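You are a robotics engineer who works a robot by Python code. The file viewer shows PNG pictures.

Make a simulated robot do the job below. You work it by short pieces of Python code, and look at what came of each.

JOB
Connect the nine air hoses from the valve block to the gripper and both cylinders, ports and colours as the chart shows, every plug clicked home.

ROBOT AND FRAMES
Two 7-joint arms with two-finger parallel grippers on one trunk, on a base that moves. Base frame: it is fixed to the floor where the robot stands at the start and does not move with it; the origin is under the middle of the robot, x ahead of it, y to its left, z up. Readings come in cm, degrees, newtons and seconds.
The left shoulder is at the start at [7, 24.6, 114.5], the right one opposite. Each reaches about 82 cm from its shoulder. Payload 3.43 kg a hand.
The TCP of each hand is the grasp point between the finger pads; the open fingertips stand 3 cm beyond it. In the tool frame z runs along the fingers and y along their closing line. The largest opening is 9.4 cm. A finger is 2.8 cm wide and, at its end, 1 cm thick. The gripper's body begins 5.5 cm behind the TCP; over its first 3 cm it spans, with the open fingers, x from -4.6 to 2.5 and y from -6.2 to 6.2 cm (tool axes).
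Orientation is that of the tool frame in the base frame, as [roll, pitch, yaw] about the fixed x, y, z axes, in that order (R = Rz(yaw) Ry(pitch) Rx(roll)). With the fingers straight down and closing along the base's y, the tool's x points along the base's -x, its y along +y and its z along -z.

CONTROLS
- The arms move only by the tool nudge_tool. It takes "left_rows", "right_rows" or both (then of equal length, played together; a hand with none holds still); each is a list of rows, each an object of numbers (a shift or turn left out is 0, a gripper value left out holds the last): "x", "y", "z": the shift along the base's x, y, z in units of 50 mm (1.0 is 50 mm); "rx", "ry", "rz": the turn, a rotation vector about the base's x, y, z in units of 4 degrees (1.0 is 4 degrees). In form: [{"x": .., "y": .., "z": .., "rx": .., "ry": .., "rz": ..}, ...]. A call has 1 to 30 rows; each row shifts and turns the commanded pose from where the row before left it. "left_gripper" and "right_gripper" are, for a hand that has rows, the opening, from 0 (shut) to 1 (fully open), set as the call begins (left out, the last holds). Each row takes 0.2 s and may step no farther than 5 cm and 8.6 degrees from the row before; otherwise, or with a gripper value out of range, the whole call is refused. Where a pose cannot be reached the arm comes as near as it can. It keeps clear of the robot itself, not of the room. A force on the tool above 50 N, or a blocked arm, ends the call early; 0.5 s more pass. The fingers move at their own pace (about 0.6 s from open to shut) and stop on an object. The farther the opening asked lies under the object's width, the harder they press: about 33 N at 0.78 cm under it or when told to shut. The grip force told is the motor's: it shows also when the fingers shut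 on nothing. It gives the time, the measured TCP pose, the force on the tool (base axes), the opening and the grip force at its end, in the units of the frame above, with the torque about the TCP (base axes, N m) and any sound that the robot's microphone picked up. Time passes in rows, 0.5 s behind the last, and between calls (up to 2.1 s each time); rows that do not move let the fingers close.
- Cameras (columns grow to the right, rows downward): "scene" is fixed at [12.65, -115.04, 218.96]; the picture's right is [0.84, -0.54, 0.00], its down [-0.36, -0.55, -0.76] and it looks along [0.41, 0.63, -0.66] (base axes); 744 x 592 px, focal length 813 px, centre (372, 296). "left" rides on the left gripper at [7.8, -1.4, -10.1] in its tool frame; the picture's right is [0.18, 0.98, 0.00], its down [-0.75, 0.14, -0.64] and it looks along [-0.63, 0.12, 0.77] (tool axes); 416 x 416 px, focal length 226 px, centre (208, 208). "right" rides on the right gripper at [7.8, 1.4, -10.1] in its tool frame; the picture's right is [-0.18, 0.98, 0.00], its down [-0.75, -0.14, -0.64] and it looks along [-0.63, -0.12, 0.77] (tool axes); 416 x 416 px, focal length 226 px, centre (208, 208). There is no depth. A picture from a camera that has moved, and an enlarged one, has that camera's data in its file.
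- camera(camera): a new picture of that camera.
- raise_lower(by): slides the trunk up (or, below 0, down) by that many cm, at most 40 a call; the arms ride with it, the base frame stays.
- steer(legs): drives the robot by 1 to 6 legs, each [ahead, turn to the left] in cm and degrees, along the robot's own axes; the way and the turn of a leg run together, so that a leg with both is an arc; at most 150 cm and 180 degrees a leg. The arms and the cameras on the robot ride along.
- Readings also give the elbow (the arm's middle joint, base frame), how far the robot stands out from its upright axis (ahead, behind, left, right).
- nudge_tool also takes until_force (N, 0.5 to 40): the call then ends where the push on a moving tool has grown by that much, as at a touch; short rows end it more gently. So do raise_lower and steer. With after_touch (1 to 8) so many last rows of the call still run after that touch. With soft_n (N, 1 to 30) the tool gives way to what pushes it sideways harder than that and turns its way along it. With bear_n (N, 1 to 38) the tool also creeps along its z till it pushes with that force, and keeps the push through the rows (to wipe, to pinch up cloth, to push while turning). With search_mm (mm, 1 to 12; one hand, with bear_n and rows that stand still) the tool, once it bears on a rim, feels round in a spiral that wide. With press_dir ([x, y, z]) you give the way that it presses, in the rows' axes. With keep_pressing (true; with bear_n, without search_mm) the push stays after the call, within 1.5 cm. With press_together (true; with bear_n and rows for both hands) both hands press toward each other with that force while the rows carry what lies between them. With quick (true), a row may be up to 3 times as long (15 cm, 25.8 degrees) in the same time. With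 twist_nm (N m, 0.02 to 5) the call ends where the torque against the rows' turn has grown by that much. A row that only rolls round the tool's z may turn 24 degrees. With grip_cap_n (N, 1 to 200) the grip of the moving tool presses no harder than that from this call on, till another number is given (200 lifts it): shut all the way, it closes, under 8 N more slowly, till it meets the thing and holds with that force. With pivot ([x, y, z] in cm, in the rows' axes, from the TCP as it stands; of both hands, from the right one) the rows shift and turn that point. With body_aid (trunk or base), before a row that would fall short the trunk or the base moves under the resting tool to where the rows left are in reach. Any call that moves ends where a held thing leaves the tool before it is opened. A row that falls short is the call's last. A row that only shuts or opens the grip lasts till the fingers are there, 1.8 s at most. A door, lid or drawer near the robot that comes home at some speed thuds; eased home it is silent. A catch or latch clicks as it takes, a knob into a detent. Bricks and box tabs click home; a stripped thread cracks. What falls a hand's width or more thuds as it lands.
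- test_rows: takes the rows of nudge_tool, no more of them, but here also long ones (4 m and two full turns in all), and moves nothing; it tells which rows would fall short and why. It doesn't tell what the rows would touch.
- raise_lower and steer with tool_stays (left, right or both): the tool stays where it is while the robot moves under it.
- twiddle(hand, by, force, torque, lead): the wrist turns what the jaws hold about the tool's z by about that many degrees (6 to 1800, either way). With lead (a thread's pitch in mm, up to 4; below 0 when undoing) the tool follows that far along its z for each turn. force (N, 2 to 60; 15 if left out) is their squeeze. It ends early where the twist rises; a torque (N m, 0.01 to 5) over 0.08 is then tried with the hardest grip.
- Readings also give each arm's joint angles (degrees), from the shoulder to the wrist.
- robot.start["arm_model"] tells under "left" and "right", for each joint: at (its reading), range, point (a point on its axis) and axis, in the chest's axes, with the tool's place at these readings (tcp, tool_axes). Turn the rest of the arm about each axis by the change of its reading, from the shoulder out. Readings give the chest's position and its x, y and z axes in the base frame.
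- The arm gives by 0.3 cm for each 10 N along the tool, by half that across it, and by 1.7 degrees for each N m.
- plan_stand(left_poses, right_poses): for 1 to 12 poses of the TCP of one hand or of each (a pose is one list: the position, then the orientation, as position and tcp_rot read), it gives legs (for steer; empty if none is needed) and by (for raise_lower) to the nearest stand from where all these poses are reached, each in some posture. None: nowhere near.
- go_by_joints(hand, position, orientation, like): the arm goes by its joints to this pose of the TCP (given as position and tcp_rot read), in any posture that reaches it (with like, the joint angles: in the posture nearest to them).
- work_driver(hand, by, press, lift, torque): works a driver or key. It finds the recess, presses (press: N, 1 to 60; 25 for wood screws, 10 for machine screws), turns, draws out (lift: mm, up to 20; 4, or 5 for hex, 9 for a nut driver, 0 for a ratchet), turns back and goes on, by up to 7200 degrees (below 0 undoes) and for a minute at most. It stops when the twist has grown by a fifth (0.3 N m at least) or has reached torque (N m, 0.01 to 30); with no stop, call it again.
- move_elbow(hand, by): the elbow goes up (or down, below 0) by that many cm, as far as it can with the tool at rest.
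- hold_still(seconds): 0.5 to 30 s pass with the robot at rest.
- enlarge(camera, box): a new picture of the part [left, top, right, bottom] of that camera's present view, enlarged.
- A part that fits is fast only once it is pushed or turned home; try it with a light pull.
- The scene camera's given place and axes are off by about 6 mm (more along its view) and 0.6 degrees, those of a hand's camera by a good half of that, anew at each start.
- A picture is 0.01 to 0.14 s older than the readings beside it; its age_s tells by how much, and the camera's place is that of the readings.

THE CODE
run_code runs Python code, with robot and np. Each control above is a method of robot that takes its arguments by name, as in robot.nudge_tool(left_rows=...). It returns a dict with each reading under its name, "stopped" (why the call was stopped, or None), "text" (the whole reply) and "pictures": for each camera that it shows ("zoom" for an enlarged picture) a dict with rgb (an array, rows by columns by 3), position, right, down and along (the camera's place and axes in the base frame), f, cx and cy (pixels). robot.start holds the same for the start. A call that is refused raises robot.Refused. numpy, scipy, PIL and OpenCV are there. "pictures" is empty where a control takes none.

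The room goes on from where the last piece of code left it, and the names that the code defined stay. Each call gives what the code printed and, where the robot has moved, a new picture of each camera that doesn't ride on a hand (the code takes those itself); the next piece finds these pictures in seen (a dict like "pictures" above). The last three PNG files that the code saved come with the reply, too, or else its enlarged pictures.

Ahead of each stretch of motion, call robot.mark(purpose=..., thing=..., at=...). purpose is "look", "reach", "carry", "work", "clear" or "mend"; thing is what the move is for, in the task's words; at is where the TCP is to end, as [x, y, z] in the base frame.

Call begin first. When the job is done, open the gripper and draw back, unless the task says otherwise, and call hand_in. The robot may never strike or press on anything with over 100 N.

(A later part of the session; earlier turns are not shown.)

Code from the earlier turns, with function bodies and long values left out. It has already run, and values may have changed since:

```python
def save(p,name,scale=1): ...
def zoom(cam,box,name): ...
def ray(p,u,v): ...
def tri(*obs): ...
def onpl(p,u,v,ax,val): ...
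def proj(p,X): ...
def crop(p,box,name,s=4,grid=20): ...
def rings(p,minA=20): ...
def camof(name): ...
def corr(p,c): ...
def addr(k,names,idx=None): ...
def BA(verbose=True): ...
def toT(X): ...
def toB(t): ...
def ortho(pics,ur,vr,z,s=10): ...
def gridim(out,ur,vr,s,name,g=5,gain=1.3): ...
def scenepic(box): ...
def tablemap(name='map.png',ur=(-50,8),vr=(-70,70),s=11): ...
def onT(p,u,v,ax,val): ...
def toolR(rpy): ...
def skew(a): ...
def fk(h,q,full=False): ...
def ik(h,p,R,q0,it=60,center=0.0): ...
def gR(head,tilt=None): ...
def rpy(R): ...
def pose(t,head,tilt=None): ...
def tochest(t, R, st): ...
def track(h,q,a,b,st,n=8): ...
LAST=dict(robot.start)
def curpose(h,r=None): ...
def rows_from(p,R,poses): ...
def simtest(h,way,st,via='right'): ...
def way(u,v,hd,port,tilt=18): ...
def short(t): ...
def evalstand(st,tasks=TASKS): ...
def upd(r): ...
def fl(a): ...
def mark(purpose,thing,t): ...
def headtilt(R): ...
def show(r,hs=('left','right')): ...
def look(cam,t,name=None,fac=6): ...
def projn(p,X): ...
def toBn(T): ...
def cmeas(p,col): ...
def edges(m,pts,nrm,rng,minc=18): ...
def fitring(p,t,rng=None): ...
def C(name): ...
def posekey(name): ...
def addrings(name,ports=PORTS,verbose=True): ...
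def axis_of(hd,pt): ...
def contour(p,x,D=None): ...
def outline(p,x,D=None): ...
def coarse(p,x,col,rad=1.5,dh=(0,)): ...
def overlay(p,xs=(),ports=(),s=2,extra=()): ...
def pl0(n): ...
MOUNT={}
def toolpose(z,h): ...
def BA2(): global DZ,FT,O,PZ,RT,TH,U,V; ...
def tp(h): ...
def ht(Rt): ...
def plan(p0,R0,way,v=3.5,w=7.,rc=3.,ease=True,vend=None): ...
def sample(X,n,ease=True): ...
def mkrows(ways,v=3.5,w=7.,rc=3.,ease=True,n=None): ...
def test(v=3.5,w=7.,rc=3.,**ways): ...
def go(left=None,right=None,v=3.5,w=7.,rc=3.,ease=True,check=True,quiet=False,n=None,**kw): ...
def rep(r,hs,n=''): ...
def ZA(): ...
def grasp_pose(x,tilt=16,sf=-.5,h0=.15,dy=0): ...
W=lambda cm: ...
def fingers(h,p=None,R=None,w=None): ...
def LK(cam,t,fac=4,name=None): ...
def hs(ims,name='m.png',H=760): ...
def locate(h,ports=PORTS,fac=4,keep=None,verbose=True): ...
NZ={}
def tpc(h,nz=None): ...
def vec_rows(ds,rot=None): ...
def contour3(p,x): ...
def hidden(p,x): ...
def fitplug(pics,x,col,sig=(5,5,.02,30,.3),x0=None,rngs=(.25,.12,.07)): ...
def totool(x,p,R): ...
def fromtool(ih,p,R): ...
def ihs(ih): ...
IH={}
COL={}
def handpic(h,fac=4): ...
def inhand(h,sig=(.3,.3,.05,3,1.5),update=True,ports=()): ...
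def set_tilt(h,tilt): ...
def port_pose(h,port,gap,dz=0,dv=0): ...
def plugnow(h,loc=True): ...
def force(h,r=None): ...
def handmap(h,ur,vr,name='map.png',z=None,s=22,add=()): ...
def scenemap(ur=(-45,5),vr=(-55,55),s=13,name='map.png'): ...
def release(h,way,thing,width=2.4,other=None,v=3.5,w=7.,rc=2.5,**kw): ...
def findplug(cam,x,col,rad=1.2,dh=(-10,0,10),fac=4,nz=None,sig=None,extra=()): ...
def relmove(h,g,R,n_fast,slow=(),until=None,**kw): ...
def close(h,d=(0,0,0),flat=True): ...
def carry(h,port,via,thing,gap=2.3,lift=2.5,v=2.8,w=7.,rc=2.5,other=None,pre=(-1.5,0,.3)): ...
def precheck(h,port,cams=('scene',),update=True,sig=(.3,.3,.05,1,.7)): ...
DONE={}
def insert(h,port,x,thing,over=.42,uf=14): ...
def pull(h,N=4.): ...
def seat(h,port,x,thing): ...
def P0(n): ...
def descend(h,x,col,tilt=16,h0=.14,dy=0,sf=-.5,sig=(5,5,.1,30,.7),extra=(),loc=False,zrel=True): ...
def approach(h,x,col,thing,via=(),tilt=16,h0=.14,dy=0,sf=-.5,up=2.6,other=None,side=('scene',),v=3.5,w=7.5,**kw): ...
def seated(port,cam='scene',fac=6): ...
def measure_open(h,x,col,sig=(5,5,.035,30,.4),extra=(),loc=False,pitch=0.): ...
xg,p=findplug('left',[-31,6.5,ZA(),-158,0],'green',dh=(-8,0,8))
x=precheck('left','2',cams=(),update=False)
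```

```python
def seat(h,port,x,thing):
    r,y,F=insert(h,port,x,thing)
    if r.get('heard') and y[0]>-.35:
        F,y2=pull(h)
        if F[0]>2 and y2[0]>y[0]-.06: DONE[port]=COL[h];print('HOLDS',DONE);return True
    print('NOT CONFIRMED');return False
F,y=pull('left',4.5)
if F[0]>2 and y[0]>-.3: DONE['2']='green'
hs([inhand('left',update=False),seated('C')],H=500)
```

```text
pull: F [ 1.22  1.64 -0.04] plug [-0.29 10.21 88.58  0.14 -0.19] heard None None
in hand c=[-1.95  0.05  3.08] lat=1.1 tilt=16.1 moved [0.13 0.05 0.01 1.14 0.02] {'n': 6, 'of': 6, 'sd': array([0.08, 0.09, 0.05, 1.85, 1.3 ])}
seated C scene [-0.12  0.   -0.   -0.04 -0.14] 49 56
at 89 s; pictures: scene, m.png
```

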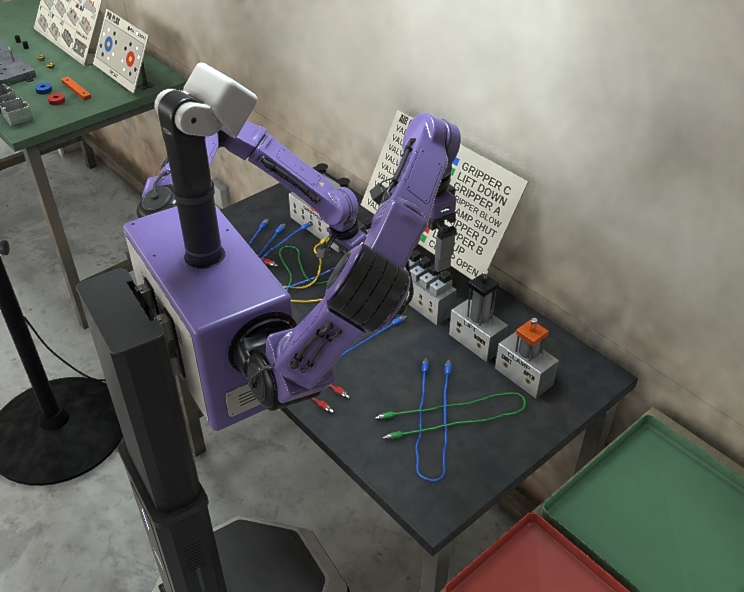

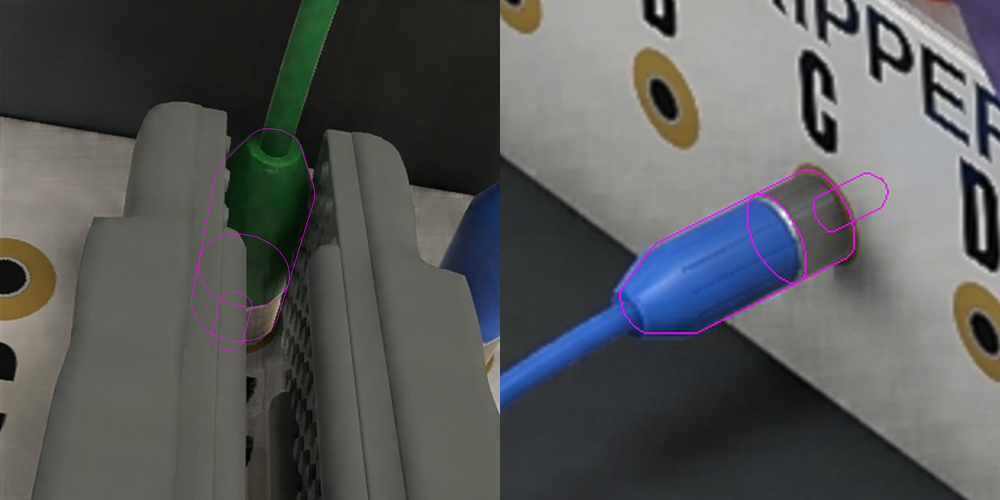

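```python
def pull(h,d=None):
    F=force(h);d=d or -.38+.047*min(0,F[0])
    r=upd(robot.nudge_tool(**{h+'_rows':vec_rows([[d/3,0,0]]*3+[[0,0,0]]*2)}));x=plugnow(h);print('pull: F',force(h,r),'plug',x,'heard',r.get('heard'),r['stopped']);return force(h,r),x
F,y=pull('left',-.15)
assert F[0]>2.5 and y[0]>-.36
DONE['2']='green'
xb,col=P0('B3l');xb,pr=findplug('right',xb,col,fac=6)
release('left',[(np.array([-9,3,97.]),gR(0,16))],'green hose plug in valve 2',width=2.3)
locate('left');hs([seated(n,'left',4) for n in ('1','2','4')],'s.png',400)
x=approach('left',xb,'blue','blue hose plug',h0=.1,side=('right',))
```

```text
pull: F [6.1  0.03 0.31] plug [-0.27 10.21 88.56  0.04  0.09] heard None None
right plug [-4.57 -4.21 85.9  -2.68  0.02] 52 / 56
left 8 T [-9.06  2.92 97.11] [ 0.02 15.62 -0.05] F [ 0.9  -0.75  0.5 ] w 2.33 g 0.1 q [118  48  42 120 -86 -64 100]
   stopped: None {"left joints allow a turn about the tool's z of": [270.0, -70.0]}
locate left ['D', '6', '7', '8', '9'] [ 0.1   0.03  0.18 -0.03  0.03 -0.01] cost 1.1
seated 1 left [-0.11  0.02 -0.01  0.06  1.19] 56 56
seated 2 left [-0.14 -0.02 -0.02  0.55  0.89] 27 27
seated 4 left [-0.16 -0.03 -0.02 -0.66  2.42] 44 45
left 5 T [-7.12 -4.21 90.77] [-2.68 16.11  0.08] F [-0.7   0.72 -0.1 ] w 2.33 g 0.1 q [104  31  47 106 -91 -59 104]
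   stopped: None {"left joints allow a turn about the tool's z of": [270.0, -70.0]}
left plug [-4.65 -4.17 85.86 -2.76  0.38] 55 / 56
left  T [-7.11 -3.99 88.18] [-2.67 16.1  -0.08] F [-0.05  0.31  0.8 ] w 2.33 g 0.0 q [101  30  46 104 -94 -57 104]
   stopped: None {"left joints allow a turn about the tool's z of": [270.0, -70.0]}
left plug [-4.44 -4.23 85.77 -3.21  0.07] 44 / 45
open c=[-1.9  -0.12  3.06] lat=-0.5 tilt=16.0 z cam/read 88.18 88.23
at 95 s; pictures: scene, s.png, m.png
```

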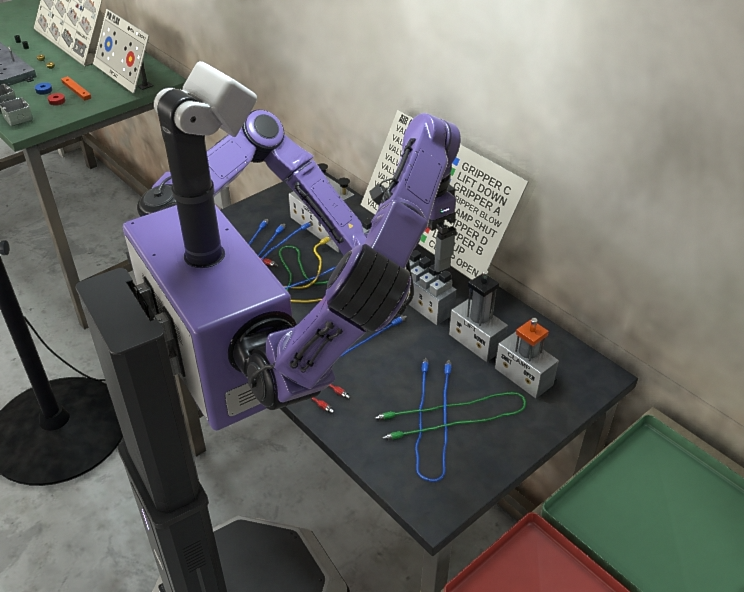

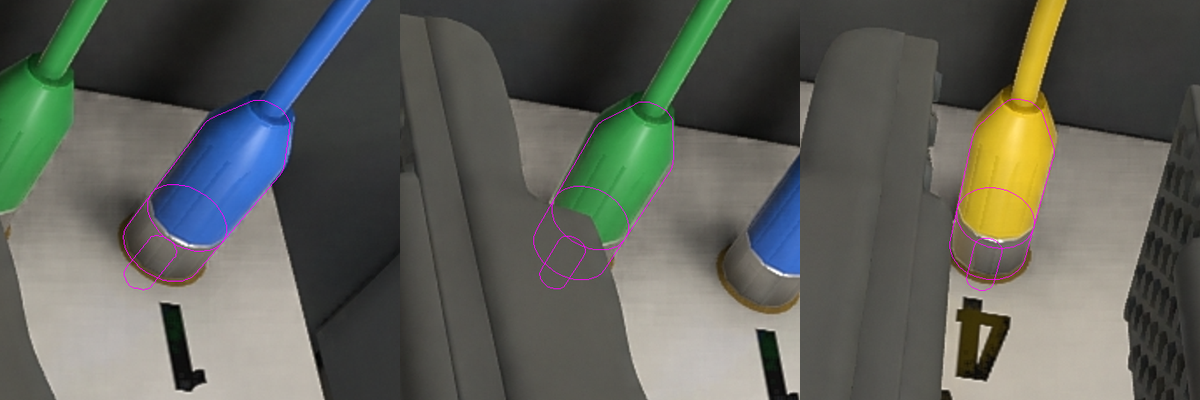

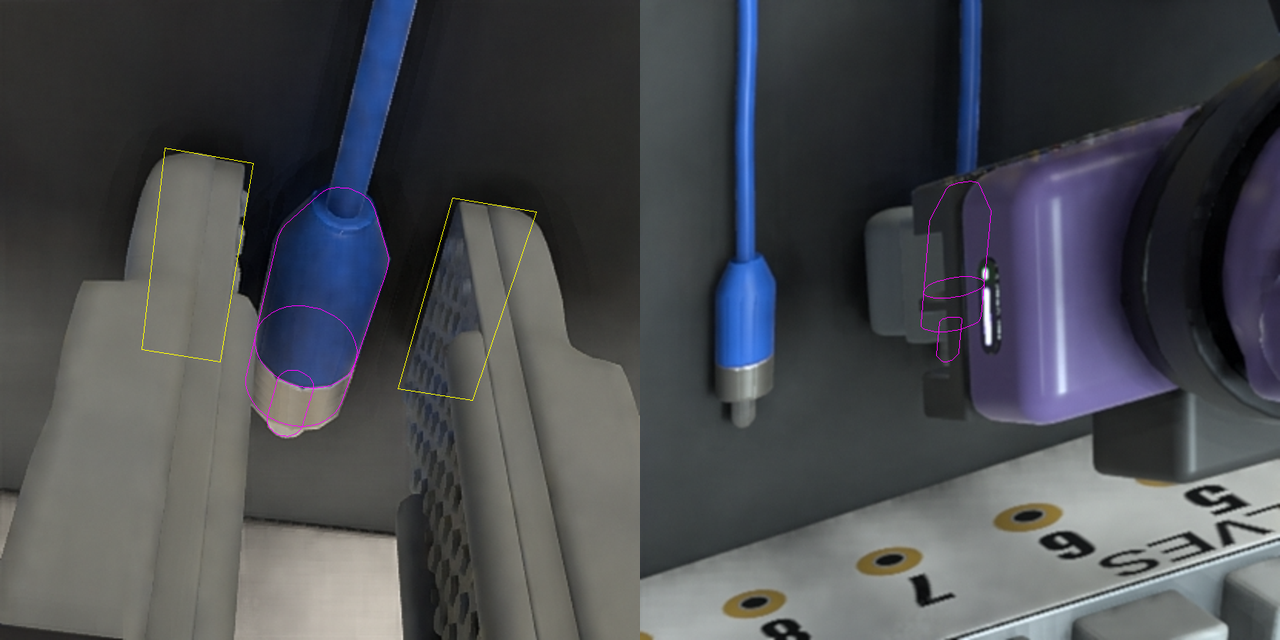

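```python
def nudge_ih(h,dz):
    c,a=IH[h];v=c-MOUNT[h][0];IH[h]=(c+v/v[2]*dz,a)
nudge_ih('left',-.05);set_tilt('left',16.1)
a=close('left',[0,0,0],flat=False)
carry('left','D',[(-10,0,96.5,0),(-11.5,14,97.5,0),(-10.5,26.5,96.5,0)],'blue hose plug to gripper port D',lift=4,pre=(-1.3,0,1.2),v=3)
x=precheck('left','D',update=False);scenemap((-30,5),(-30,50),18)
```

```text
closed w 1.21 g 33.4 F [ 0.08 -0.11 -0.5 ] None expect c=[-1.86  0.    3.02] lat=0.0 tilt=16.1
in hand c=[-1.81  0.04  2.95] lat=0.9 tilt=15.0 moved [-0.07  0.04  0.05  0.92  1.07] {'n': 13, 'of': 13, 'sd': array([0.07, 0.04, 0.04, 0.85, 1.26])}
left 17 T [-4.9  28.19 91.12] [ 0.14 15.85  0.09] F [-0.11  0.62 -0.3 ] w 1.21 g 33.0 q [128  78  23 102 -86 -53  49]
   stopped: None {"left joints allow a turn about the tool's z of": [220.0, -120.0]}
in hand c=[-1.82  0.01  2.97] lat=0.0 tilt=15.9 moved [-0.06  0.01  0.03  0.02  0.2 ] {'n': 13, 'of': 13, 'sd': array([0.05, 0.03, 0.04, 0.62, 0.65])}
locate left ['A', 'B'] [ 0.12  0.06  0.05 -0.04  0.01  0.04] cost 0.9
plug [-2.22 28.33 88.75  0.13 -0.21] port D [28.21 88.62]
at 100 s; pictures: scene, m.png, map.png
```

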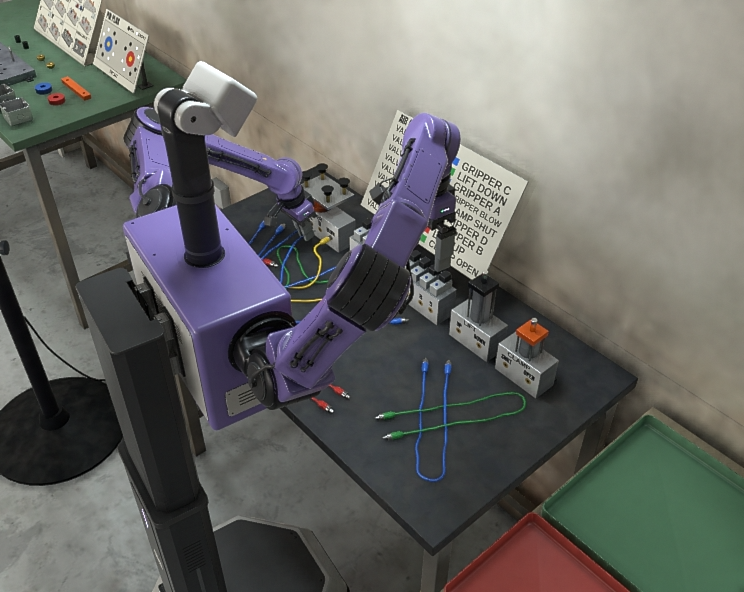

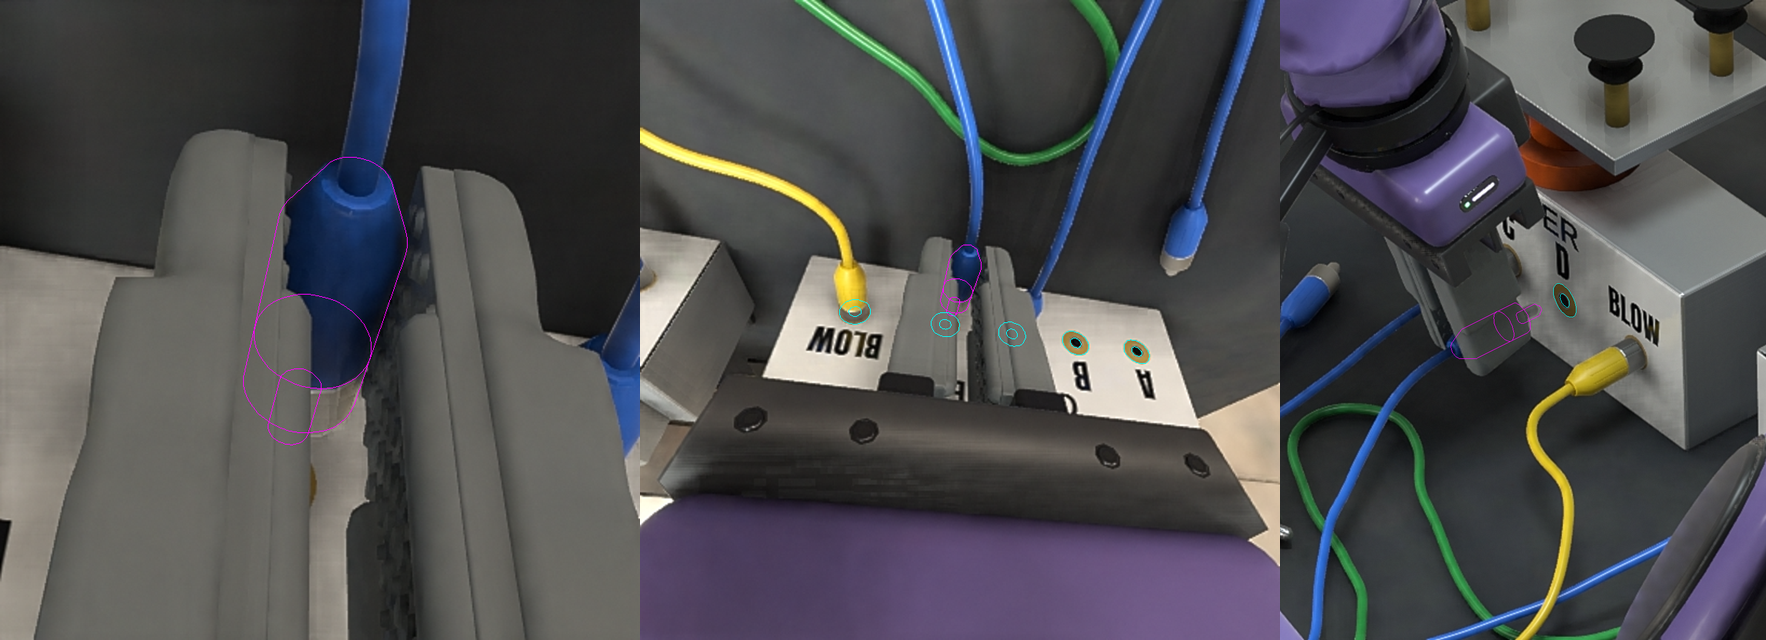

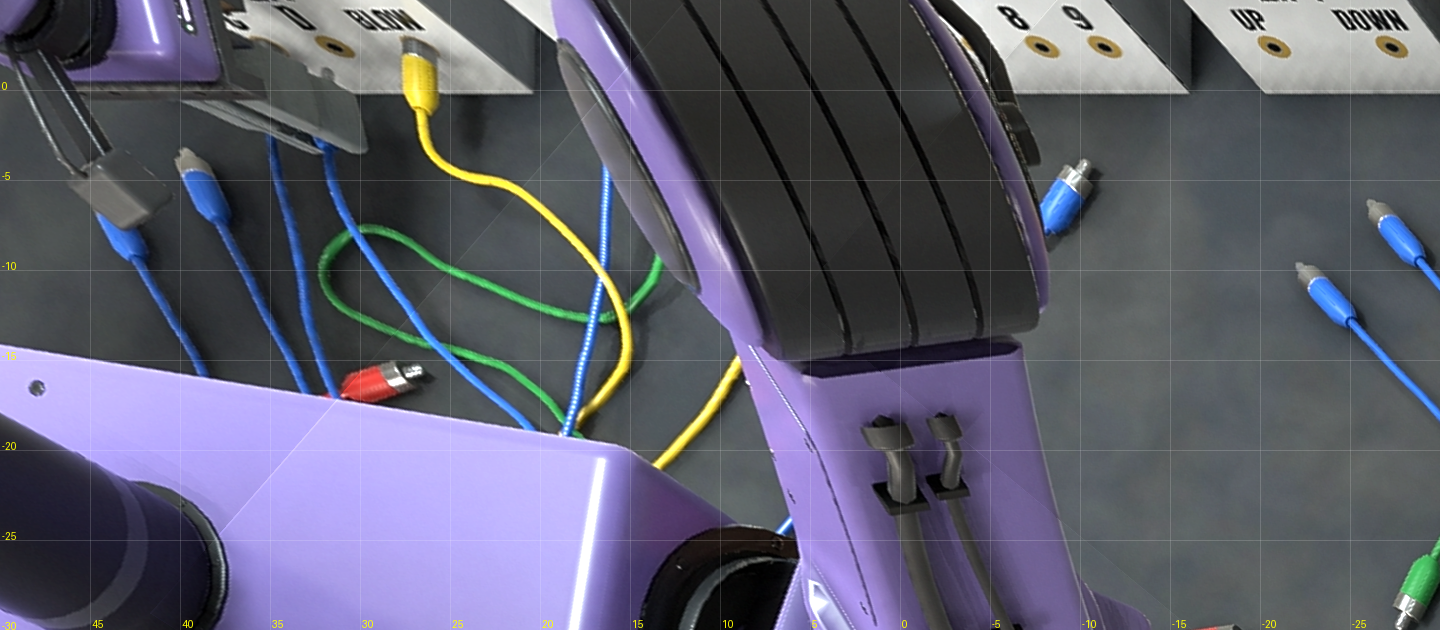

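```python
x[2]+=.03
ok=seat('left','D',x,'blue hose plug into gripper port D')
xb,pr=findplug('right',[-4.8,-9.8,ZA(),-30,0],'blue',fac=6,dh=(-10,0,10),rad=1.5);hs([overlay(pr,[xb]),inhand('left',update=False)],H=500)
```

```text
insert D heard snap F [-9.51 -0.64  2.8 ] plug [-0.04 28.19 88.56 -0.02 -0.74] err [-0.02 -0.06] None
pull: F [ 5.91 -0.23 -0.2 ] plug [ 0.02 28.22 88.51  0.04  0.24] heard None None
HOLDS {'C': 'blue', '1': 'blue', 'BLOW': 'yellow', '4': 'yellow', '2': 'green', 'D': 'blue'}
right plug [ -5.06 -10.32  85.92 -33.78  -0.13] 56 / 56
in hand c=[-1.83  0.03  2.97] lat=0.3 tilt=15.0 moved [-0.04  0.03  0.04  0.28  1.1 ] {'n': 11, 'of': 11, 'sd': array([0.08, 0.06, 0.04, 1.15, 1.29])}
at 104 s; pictures: scene, m.png
```

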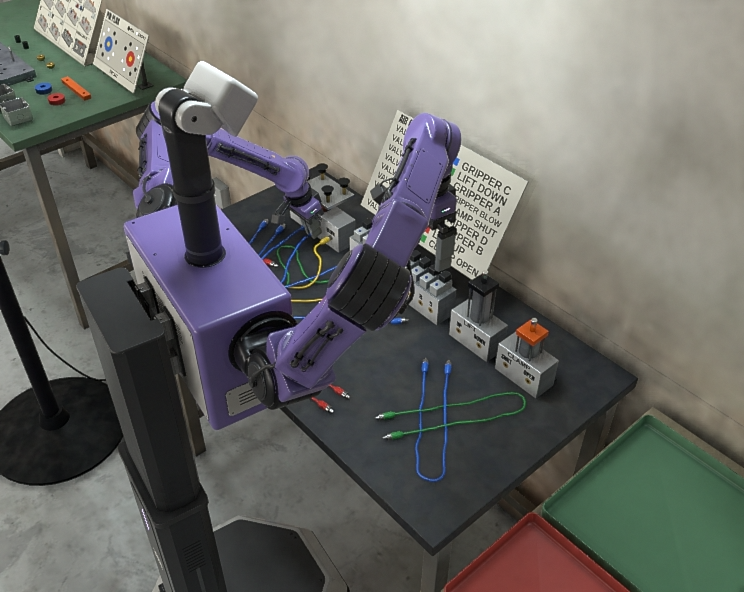

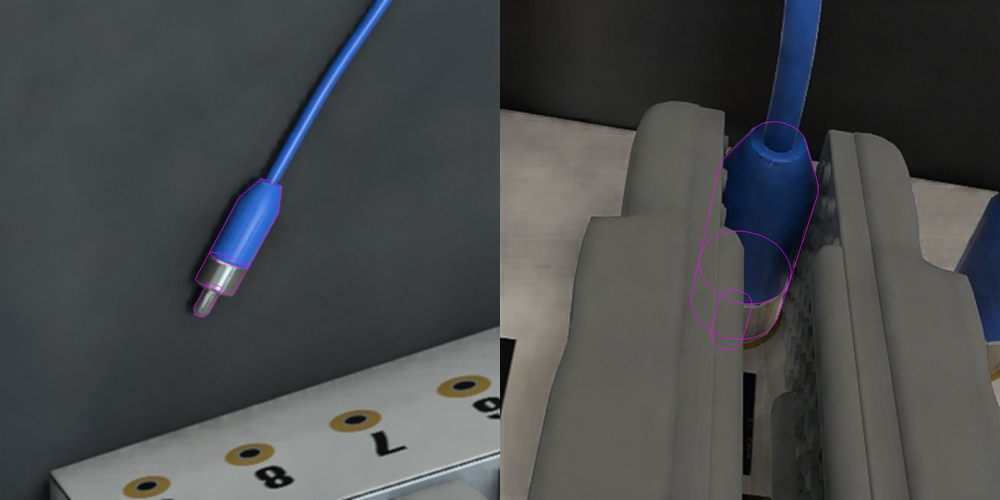

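```python
xr,col=P0('R1a');xr,ps=findplug('scene',xr,col,fac=6)
release('left',[(np.array([-12,30,98.]),gR(-25)),(np.array([-17.5,32,97.5]),gR(-65))],'blue hose plug in gripper port D',width=2.3)
xr,p=findplug('left',xr,'red');xr2,p2=findplug('left',P0('R1b')[0],'red')
handmap('left',(-40,0),(-10,42),s=24)
```

```text
scene plug [-15.96  27.09  85.92 -72.01  -0.53] 55 / 56
left 14 T [-17.73  32.06  97.33] [-64.94  17.53  -0.06] F [-0.09  0.72 -1.  ] w 2.29 g 0.1 q [ 131  124   49  116  -65 -103  -25]
   stopped: None {"left joints allow a turn about the tool's z of": [160.0, -200.0]}
left plug [-15.98  27.09  85.9  -72.22  -0.27] 45 / 49
left plug [-21.06  25.79  85.92 -71.52   0.16] 49 / 53
at 107 s; pictures: scene, map.png
```

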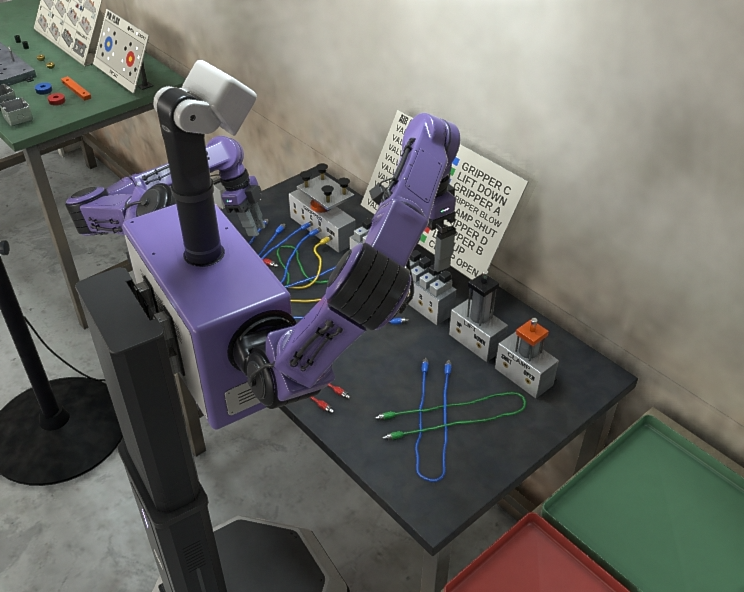

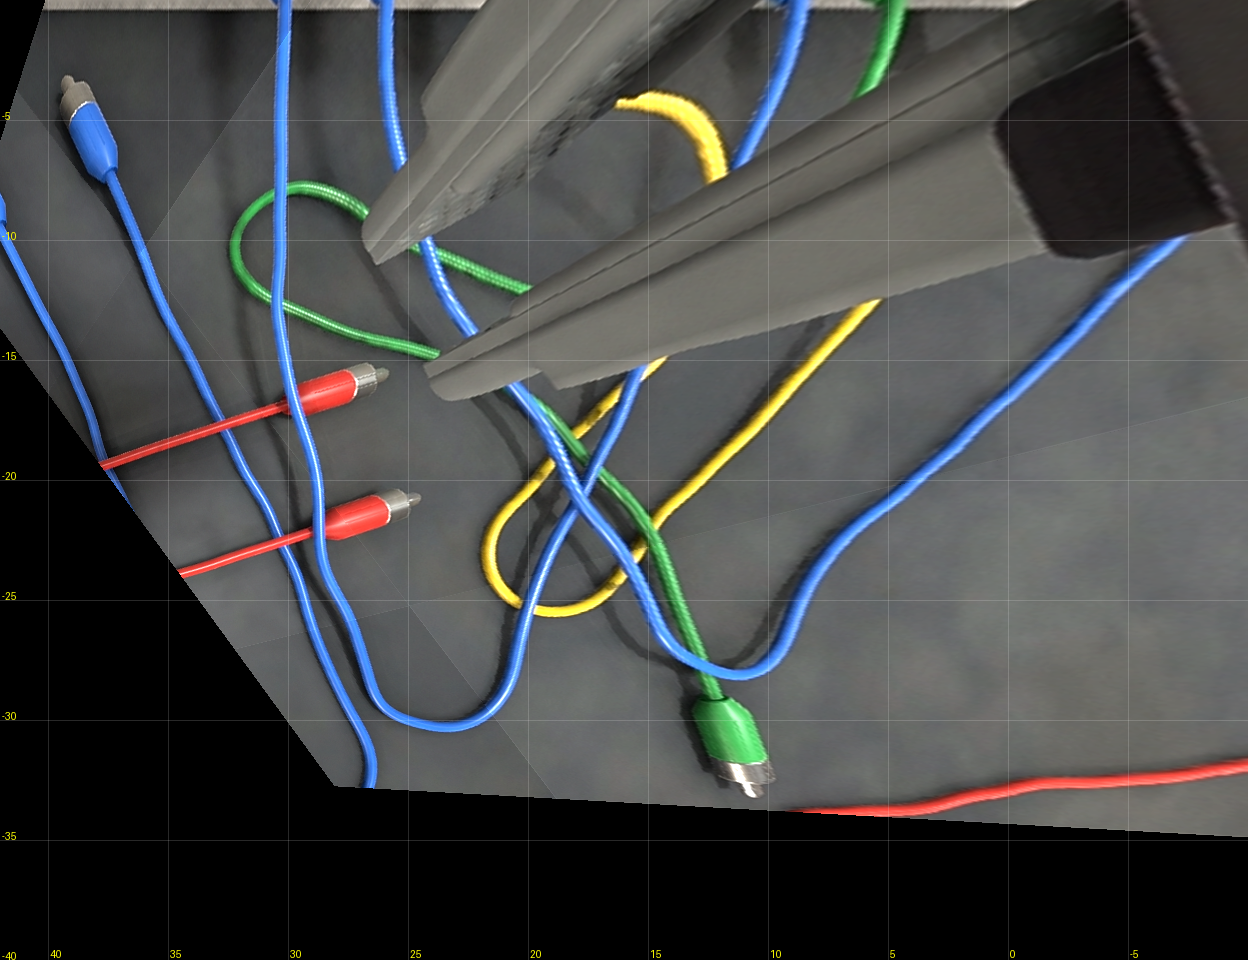

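```python
x=approach('left',xr,'red','red hose plug',h0=.1,tilt=11,sf=-.42,up=3)
```

```text
left 4 T [-16.72  29.25  91.22] [-72.28  11.32  -0.33] F [-0.06 -0.4  -0.2 ] w 2.29 g 0.0 q [137 118  31 113 -76 -94 -29]
   stopped: None {"left joints allow a turn about the tool's z of": [150.0, -200.0]}
left plug [-16.03  27.09  86.   -72.22  -0.14] 45 / 46
left  T [-16.79  29.2   88.37] [-72.4   10.97   0.1 ] F [-0.61 -0.01  0.3 ] w 2.29 g 0.0 q [138 117  26 111 -80 -89 -32]
   stopped: None {"left joints allow a turn about the tool's z of": [140.0, -200.0]}
left plug [-16.    26.86  85.76 -72.38   0.28] 50 / 54
open c=[-1.93  0.05  3.03] lat=0.0 tilt=10.7 z cam/read 88.37 88.48
at 111 s; pictures: scene, m.png
```

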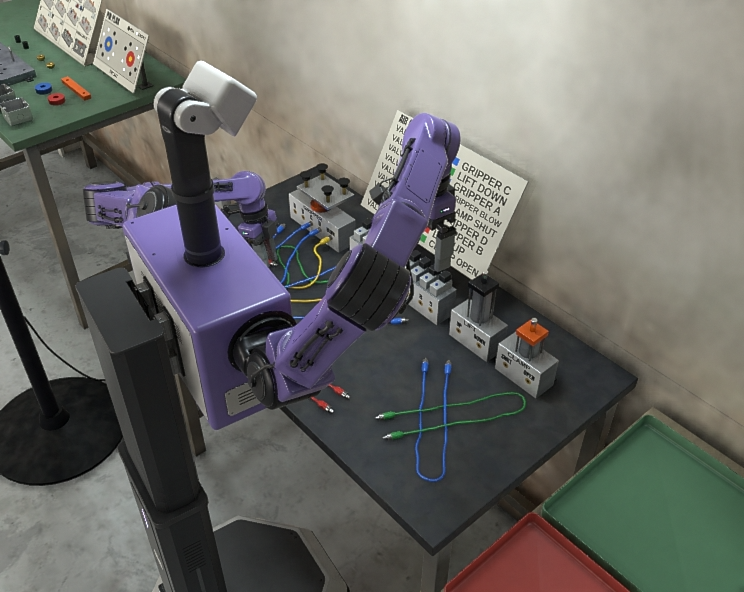

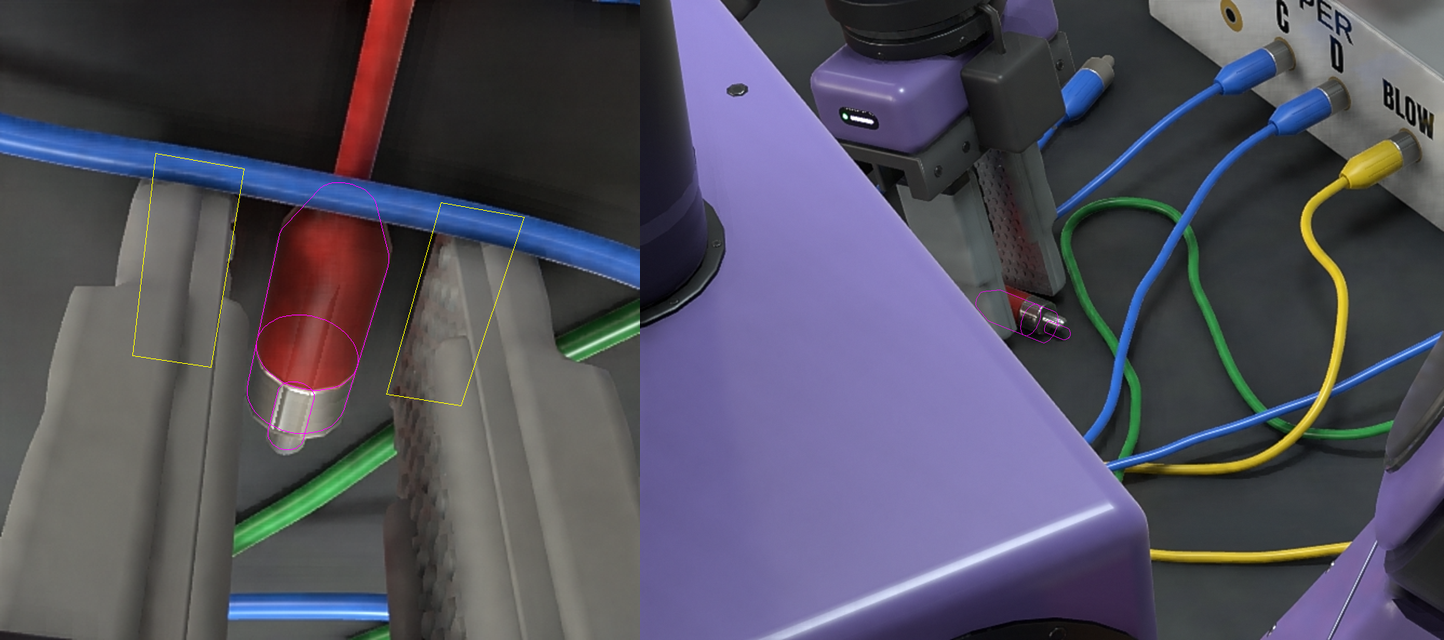

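```python
SIGF=(5,5,.004,30,.1)
x,a=measure_open('left',x,'red',sig=SIGF);set_tilt('left',11.1)
a=close('left',[0,0,-.03],flat=False)
carry('left','5',[(-15,22,95.5,-65),(-12,8,96,-35),(-8.5,1,94.5,-5)],'red hose plug to valve 5',lift=3,pre=(-1,0,1.2),v=2.6)
x=precheck('left','5',update=False,cams=());scenemap((-30,5),(-10,60),18)
```

```text
left plug [-16.04  26.98  85.87 -72.04   0.02] 48 / 54
open c=[-1.82  0.04  2.91] lat=0.4 tilt=10.9 z cam/read 88.37 88.48
closed w 1.2 g 32.3 F [-0.11 -0.08  0.3 ] None expect c=[-1.83  0.    2.88] lat=0.0 tilt=11.1
in hand c=[-1.79 -0.01  2.87] lat=0.4 tilt=11.1 moved [-0.02  0.04 -0.    0.42  0.  ] {'n': 6, 'of': 7, 'sd': array([0.05, 0.07, 0.05, 1.31, 1.48])}
left 18 T [-4.51  0.07 91.06] [ 0.03 10.83  0.02] F [ 0.17 -0.23 -0.5 ] w 1.17 g 32.3 q [113  29  36 101 -75 -50  88]
   stopped: None {"left joints allow a turn about the tool's z of": [260.0, -170.0]}
in hand c=[-1.82 -0.01  2.88] lat=0.0 tilt=11.1 moved [-0.01 -0.01 -0.    0.04  0.01] {'n': 7, 'of': 7, 'sd': array([0.04, 0.05, 0.05, 0.93, 0.7 ])}
locate left ['3', '6', '7', '8', '9'] [ 0.14  0.08  0.   -0.05 -0.01  0.03] cost 0.9
plug [-2.14  0.22 88.64  0.   -0.22] port 5 [-0.   88.62]
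at 116 s; pictures: scene, m.png, map.png
```

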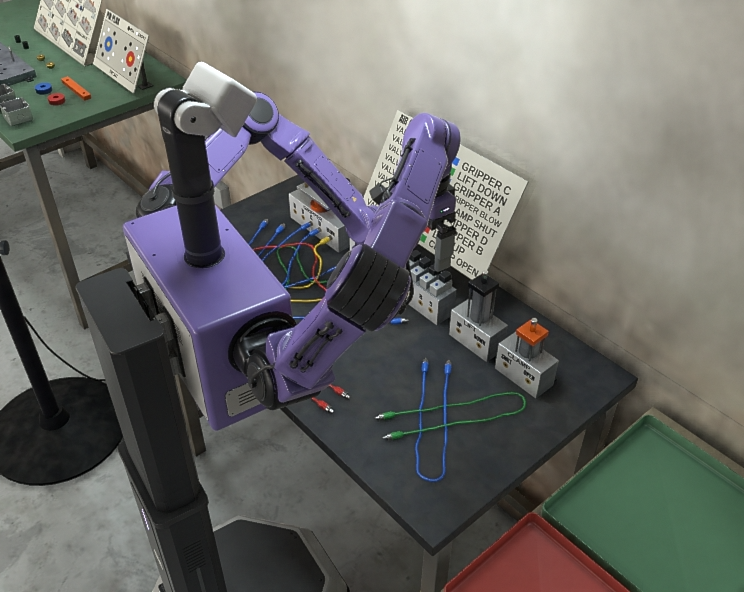

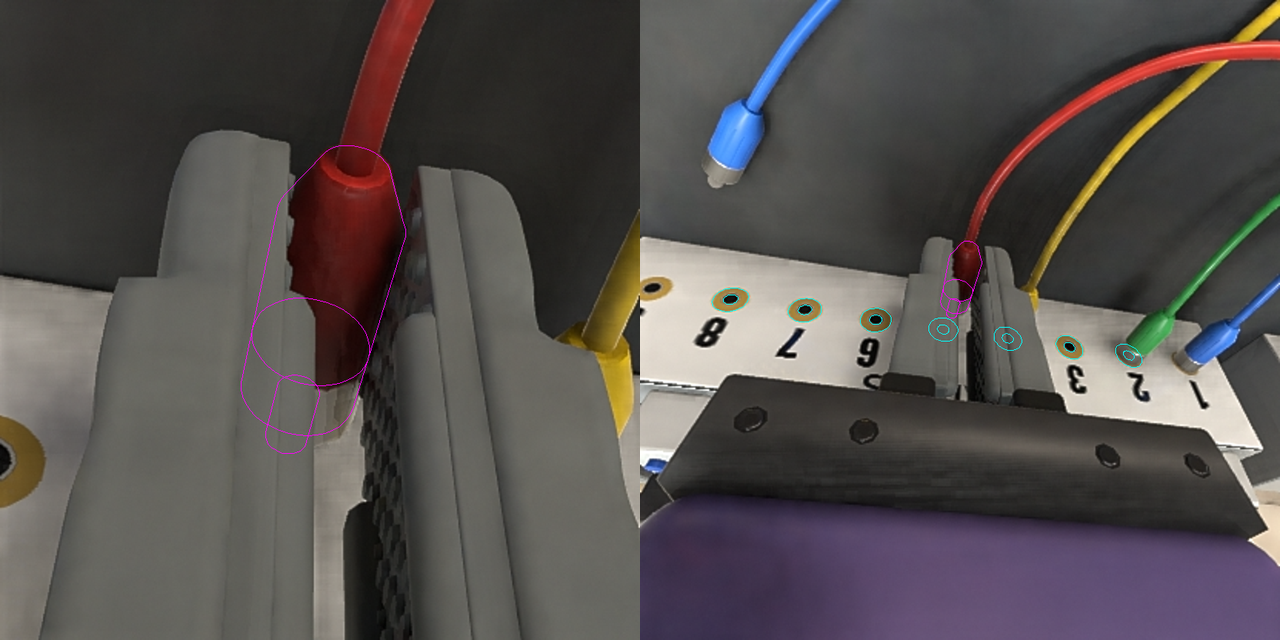

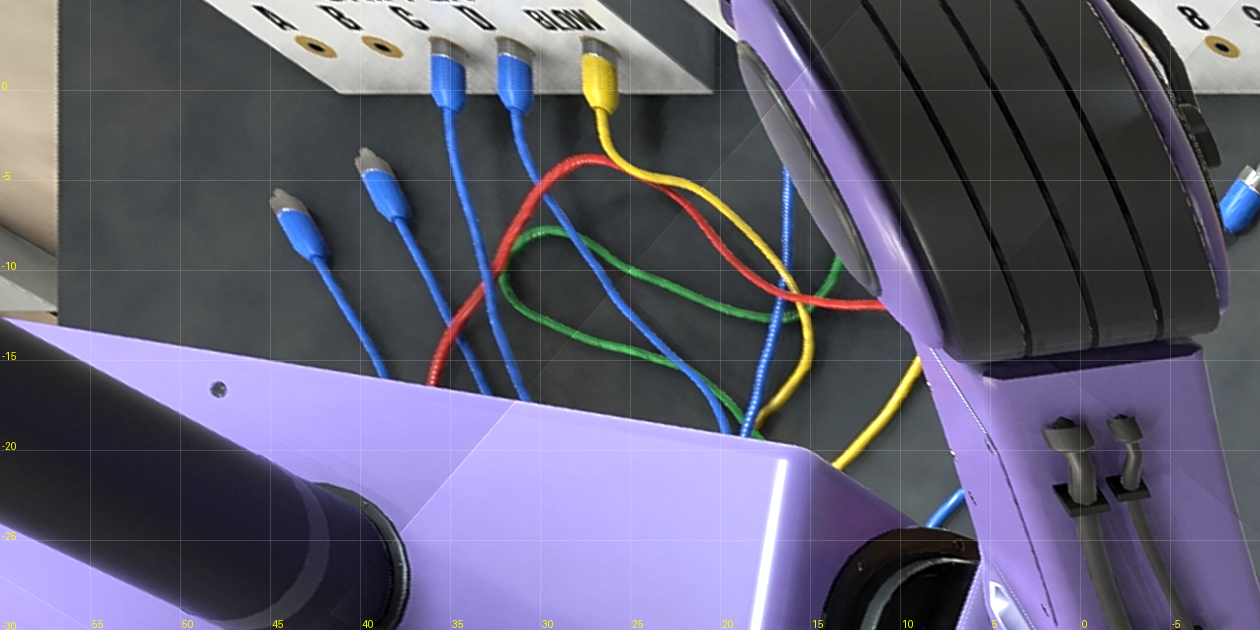

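```python
def measure_open(h,x,col,sig=SIGF,extra=(),loc=False,pitch=0.):
    p0,R0=tp(h);zr=toT(LAST[h+'_position'])[2];NZ[h]=np.zeros(6)
    x=np.array(x,float);x[2]=ZA()+(p0[2]-zr)/2;x[4]=pitch
    x,p=findplug(h,x,col,rad=.5,dh=(0,),nz=NZ[h],sig=sig,fac=3.5,extra=extra);IH[h]=totool(x,p0,R0);COL[h]=col;print('open',ihs(IH[h]),'z cam/read',round(p0[2],2),round(zr,2))
    return x,overlay(p,[x],extra=fingers(h,p0,R0))
def approach(h,x,col,thing,via=(),tilt=16,h0=.1,dy=0,sf=-.5,up=2.6,other=None,side=('scene',),v=3.5,w=7.5,**kw):
    g,R=grasp_pose(x,tilt,sf,h0,dy);mark('reach',thing,g);ways={h:list(via)+[(g+[0,0,up+1.5],R),(g+[0,0,up],R)]}
    if other: ways['right' if h=='left' else 'left']=other
    go(**ways,v=v,w=w);x=np.array(x,float);x[2]=ZA()+(tp(h)[0][2]-toT(LAST[h+'_position'])[2])/2
    x,r=descend(h,x,col,tilt,h0,dy,sf,sig=(5,5,.02,30,.3),**kw)
    x2,a=measure_open(h,x,col)
    hs([a]+[overlay(LK(c,x[:3],6),[x2]) for c in side],H=640);return x2
ok=seat('left','5',x,'red hose plug into valve 5');assert ok
xb,pr=findplug('right',xb,'blue',fac=6)
release('left',[(np.array([-8,-3,96.5]),gR(-12,14))],'red hose plug in valve 5',width=2.3)
x=approach('left',xb,'blue','blue hose plug',side=())
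```

```text
insert 5 heard snap F [-13.78   1.84   1.1 ] plug [-0.16  0.   88.53  0.03 -1.01] err [ 0.   -0.09] None
pull: F [ 5.97 -0.17 -2.55] plug [-0.18  0.01 88.52 -0.17  0.05] heard None None
HOLDS {'C': 'blue', '1': 'blue', 'BLOW': 'yellow', '4': 'yellow', '2': 'green', 'D': 'blue', '5': 'red'}
right plug [ -5.09 -10.37  85.93 -34.57  -0.25] 56 / 56
left 7 T [-8.01 -3.17 96.51] [-11.83  13.78   0.03] F [ 1.07 -0.27  0.2 ] w 2.35 g 0.0 q [121  30  38 112 -77 -51  86]
   stopped: None {"left joints allow a turn about the tool's z of": [260.0, -170.0]}
left 5 T [-7.28 -8.86 90.79] [-34.42  15.63   0.03] F [0.27 0.46 0.1 ] w 2.35 g 0.0 q [107  24  43 102 -85 -44  66]
   stopped: None {"left joints allow a turn about the tool's z of": [240.0, -210.0]}
left plug [ -5.13 -10.26  85.87 -34.65  -0.17] 56 / 56
left  T [-7.18 -8.76 88.31] [-34.51  16.2   -0.  ] F [-0.24 -0.27  0.2 ] w 2.35 g 0.1 q [104  22  42 100 -89 -41  68]
   stopped: None {"left joints allow a turn about the tool's z of": [240.0, -100.0]}
left plug [ -5.09 -10.26  85.87 -34.66   0.01] 49 / 53
open c=[-1.79 -0.05  3.06] lat=-0.2 tilt=16.2 z cam/read 88.31 88.42
at 126 s; pictures: scene, m.png
```

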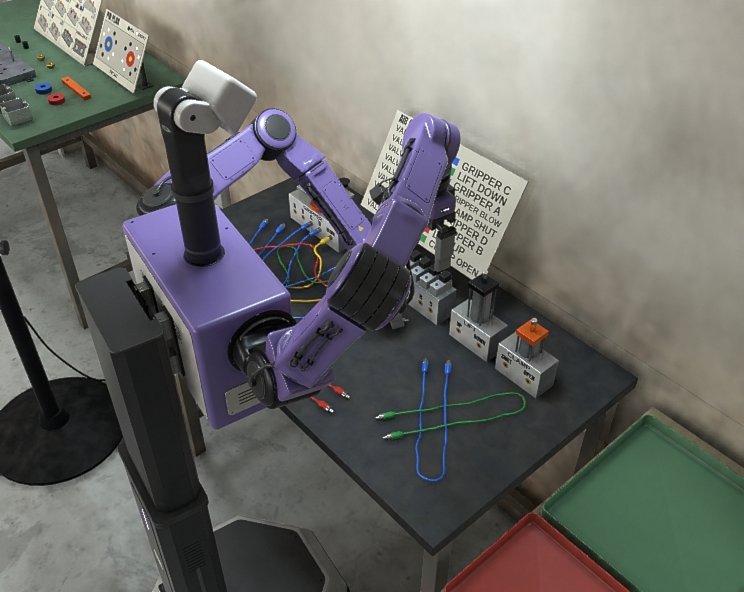

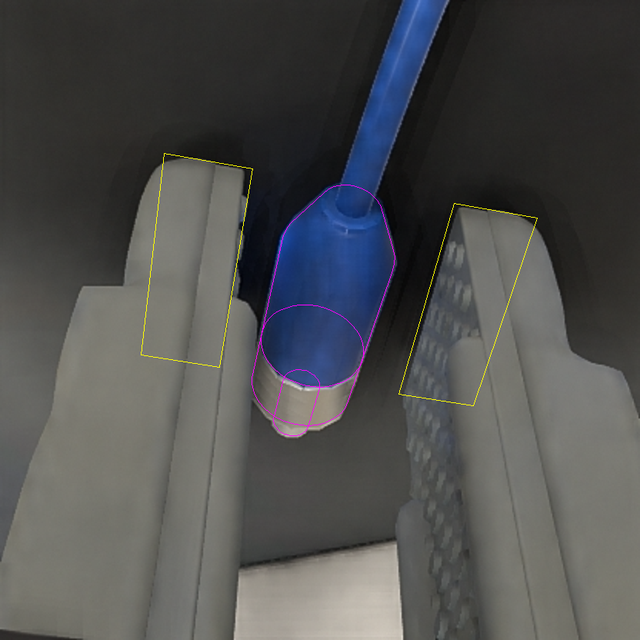

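```python
a=close('left',[0,0,-.05],flat=True)
carry('left','6',[],'blue hose plug to valve 6',lift=2.6,pre=(-1.3,-1,.5),v=2.5)
x=precheck('left','6',update=False,cams=())
```

```text
closed w 1.13 g 32.8 F [ 0.27  0.46 -0.7 ] None expect c=[-1.8   0.    3.01] lat=0.0 tilt=16.2
in hand c=[-1.92  0.11  3.01] lat=2.2 tilt=15.2 moved [0.16 0.03 0.03 2.21 1.03] {'n': 8, 'of': 8, 'sd': array([0.07, 0.07, 0.04, 1.43, 1.3 ])}
left 9 T [-4.83 -3.3  90.99] [-0.29 16.39  0.03] F [ 0.67  0.4  -0.4 ] w 1.13 g 32.9 q [112  24  37 102 -85 -49 101]
   stopped: None {"left joints allow a turn about the tool's z of": [270.0, -70.0]}
in hand c=[-1.88  0.05  2.99] lat=0.9 tilt=15.8 moved [0.07 0.05 0.05 0.9  0.39] {'n': 9, 'of': 9, 'sd': array([0.05, 0.04, 0.04, 0.74, 0.66])}
locate left ['3', '7', '8', '9'] [ 0.05 -0.06  0.05  0.06 -0.03  0.05] cost 0.4
plug [-2.26 -3.27 88.51 -0.35  0.13] port 6 [-3.4  88.62]
at 129 s; pictures: scene, m.png
```

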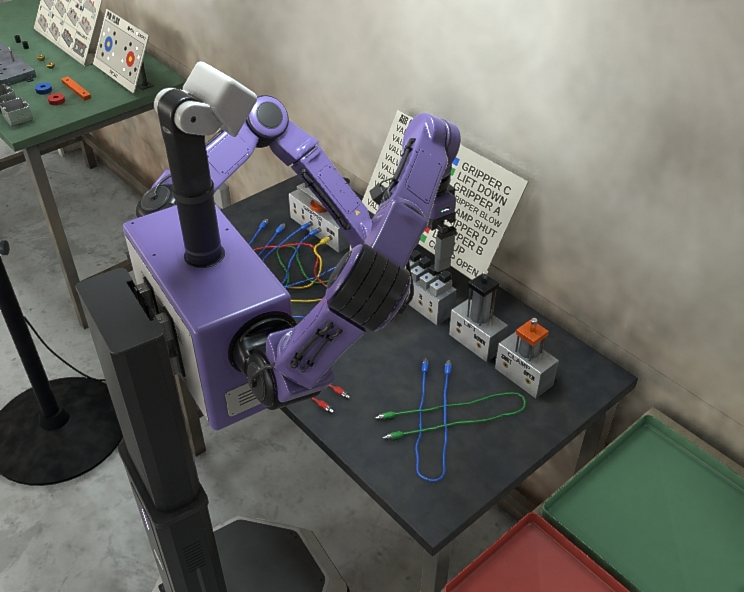

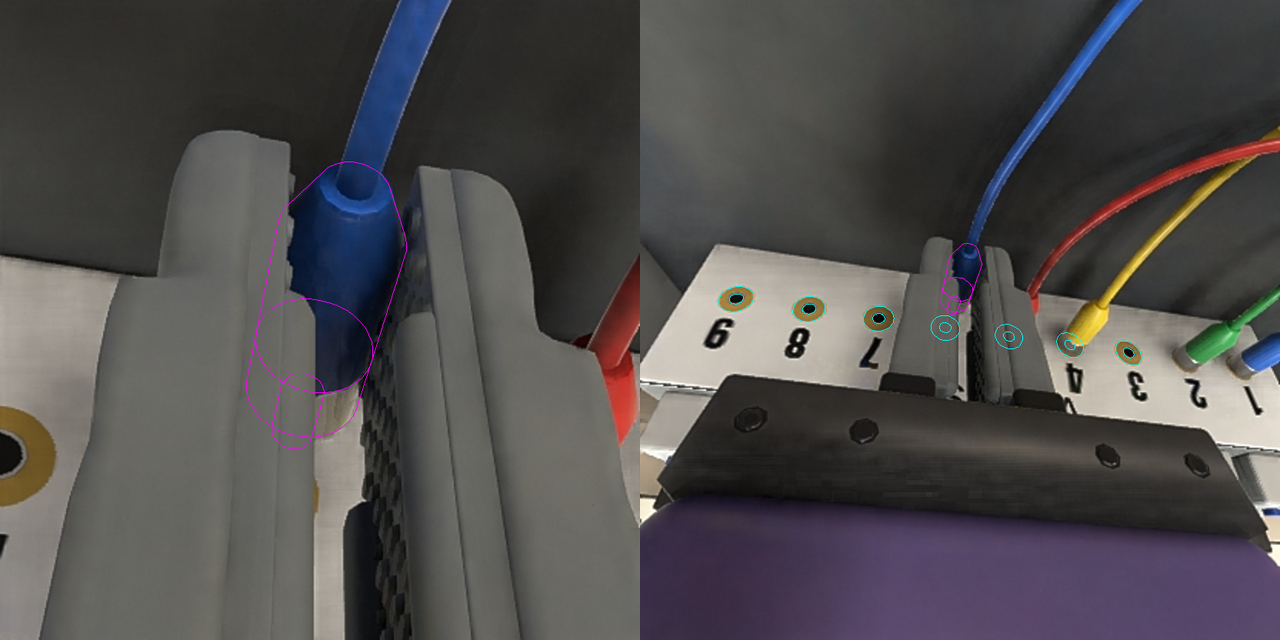

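```python
x[1]+=.02
ok=seat('left','6',x,'blue hose plug into valve 6');assert ok
XS={}
for n in ('B4l','B4r','G2l','G2r','R2u','R2l'):
    x0,col=P0(n);XS[n],ps=findplug('scene',x0,col,fac=6)
g,R=grasp_pose(XS['B4l'])
print(test(left=[(np.array([-8,-3,97.]),gR(0)),(np.array([-14,14,104.]),gR(-20))],right=[(np.array([-20,-31,115.]),gR(10,8)),(g+[0,0,4],R)]))
scenemap((-42,5),(-58,0),22)
```

```text
insert 6 heard snap F [-9.68  0.9  -2.  ] plug [-0.11 -3.38 88.5  -0.19 -0.47] err [ 0.02 -0.12] None
pull: F [ 3.03  1.62 -1.68] plug [-0.12 -3.39 88.5  -0.17  0.2 ] heard None None
HOLDS {'C': 'blue', '1': 'blue', 'BLOW': 'yellow', '4': 'yellow', '2': 'green', 'D': 'blue', '5': 'red', '6': 'blue'}
scene plug [-10.67 -23.    85.92  42.64   0.14] 56 / 56
scene plug [ -7.2  -26.91  85.92  40.33   0.07] 56 / 56
scene plug [-29.28 -28.31  85.92 153.18  -1.01] 56 / 56
scene plug [-31.54 -33.3   85.92 152.76  -0.88] 56 / 56
scene plug [-30.64 -19.07  85.93 -80.36  -0.86] 55 / 56
scene plug [-35.8  -19.86  85.93 -81.41  -0.86] 54 / 56
(14, 'every row is in reach')
at 133 s; pictures: scene, map.png
```

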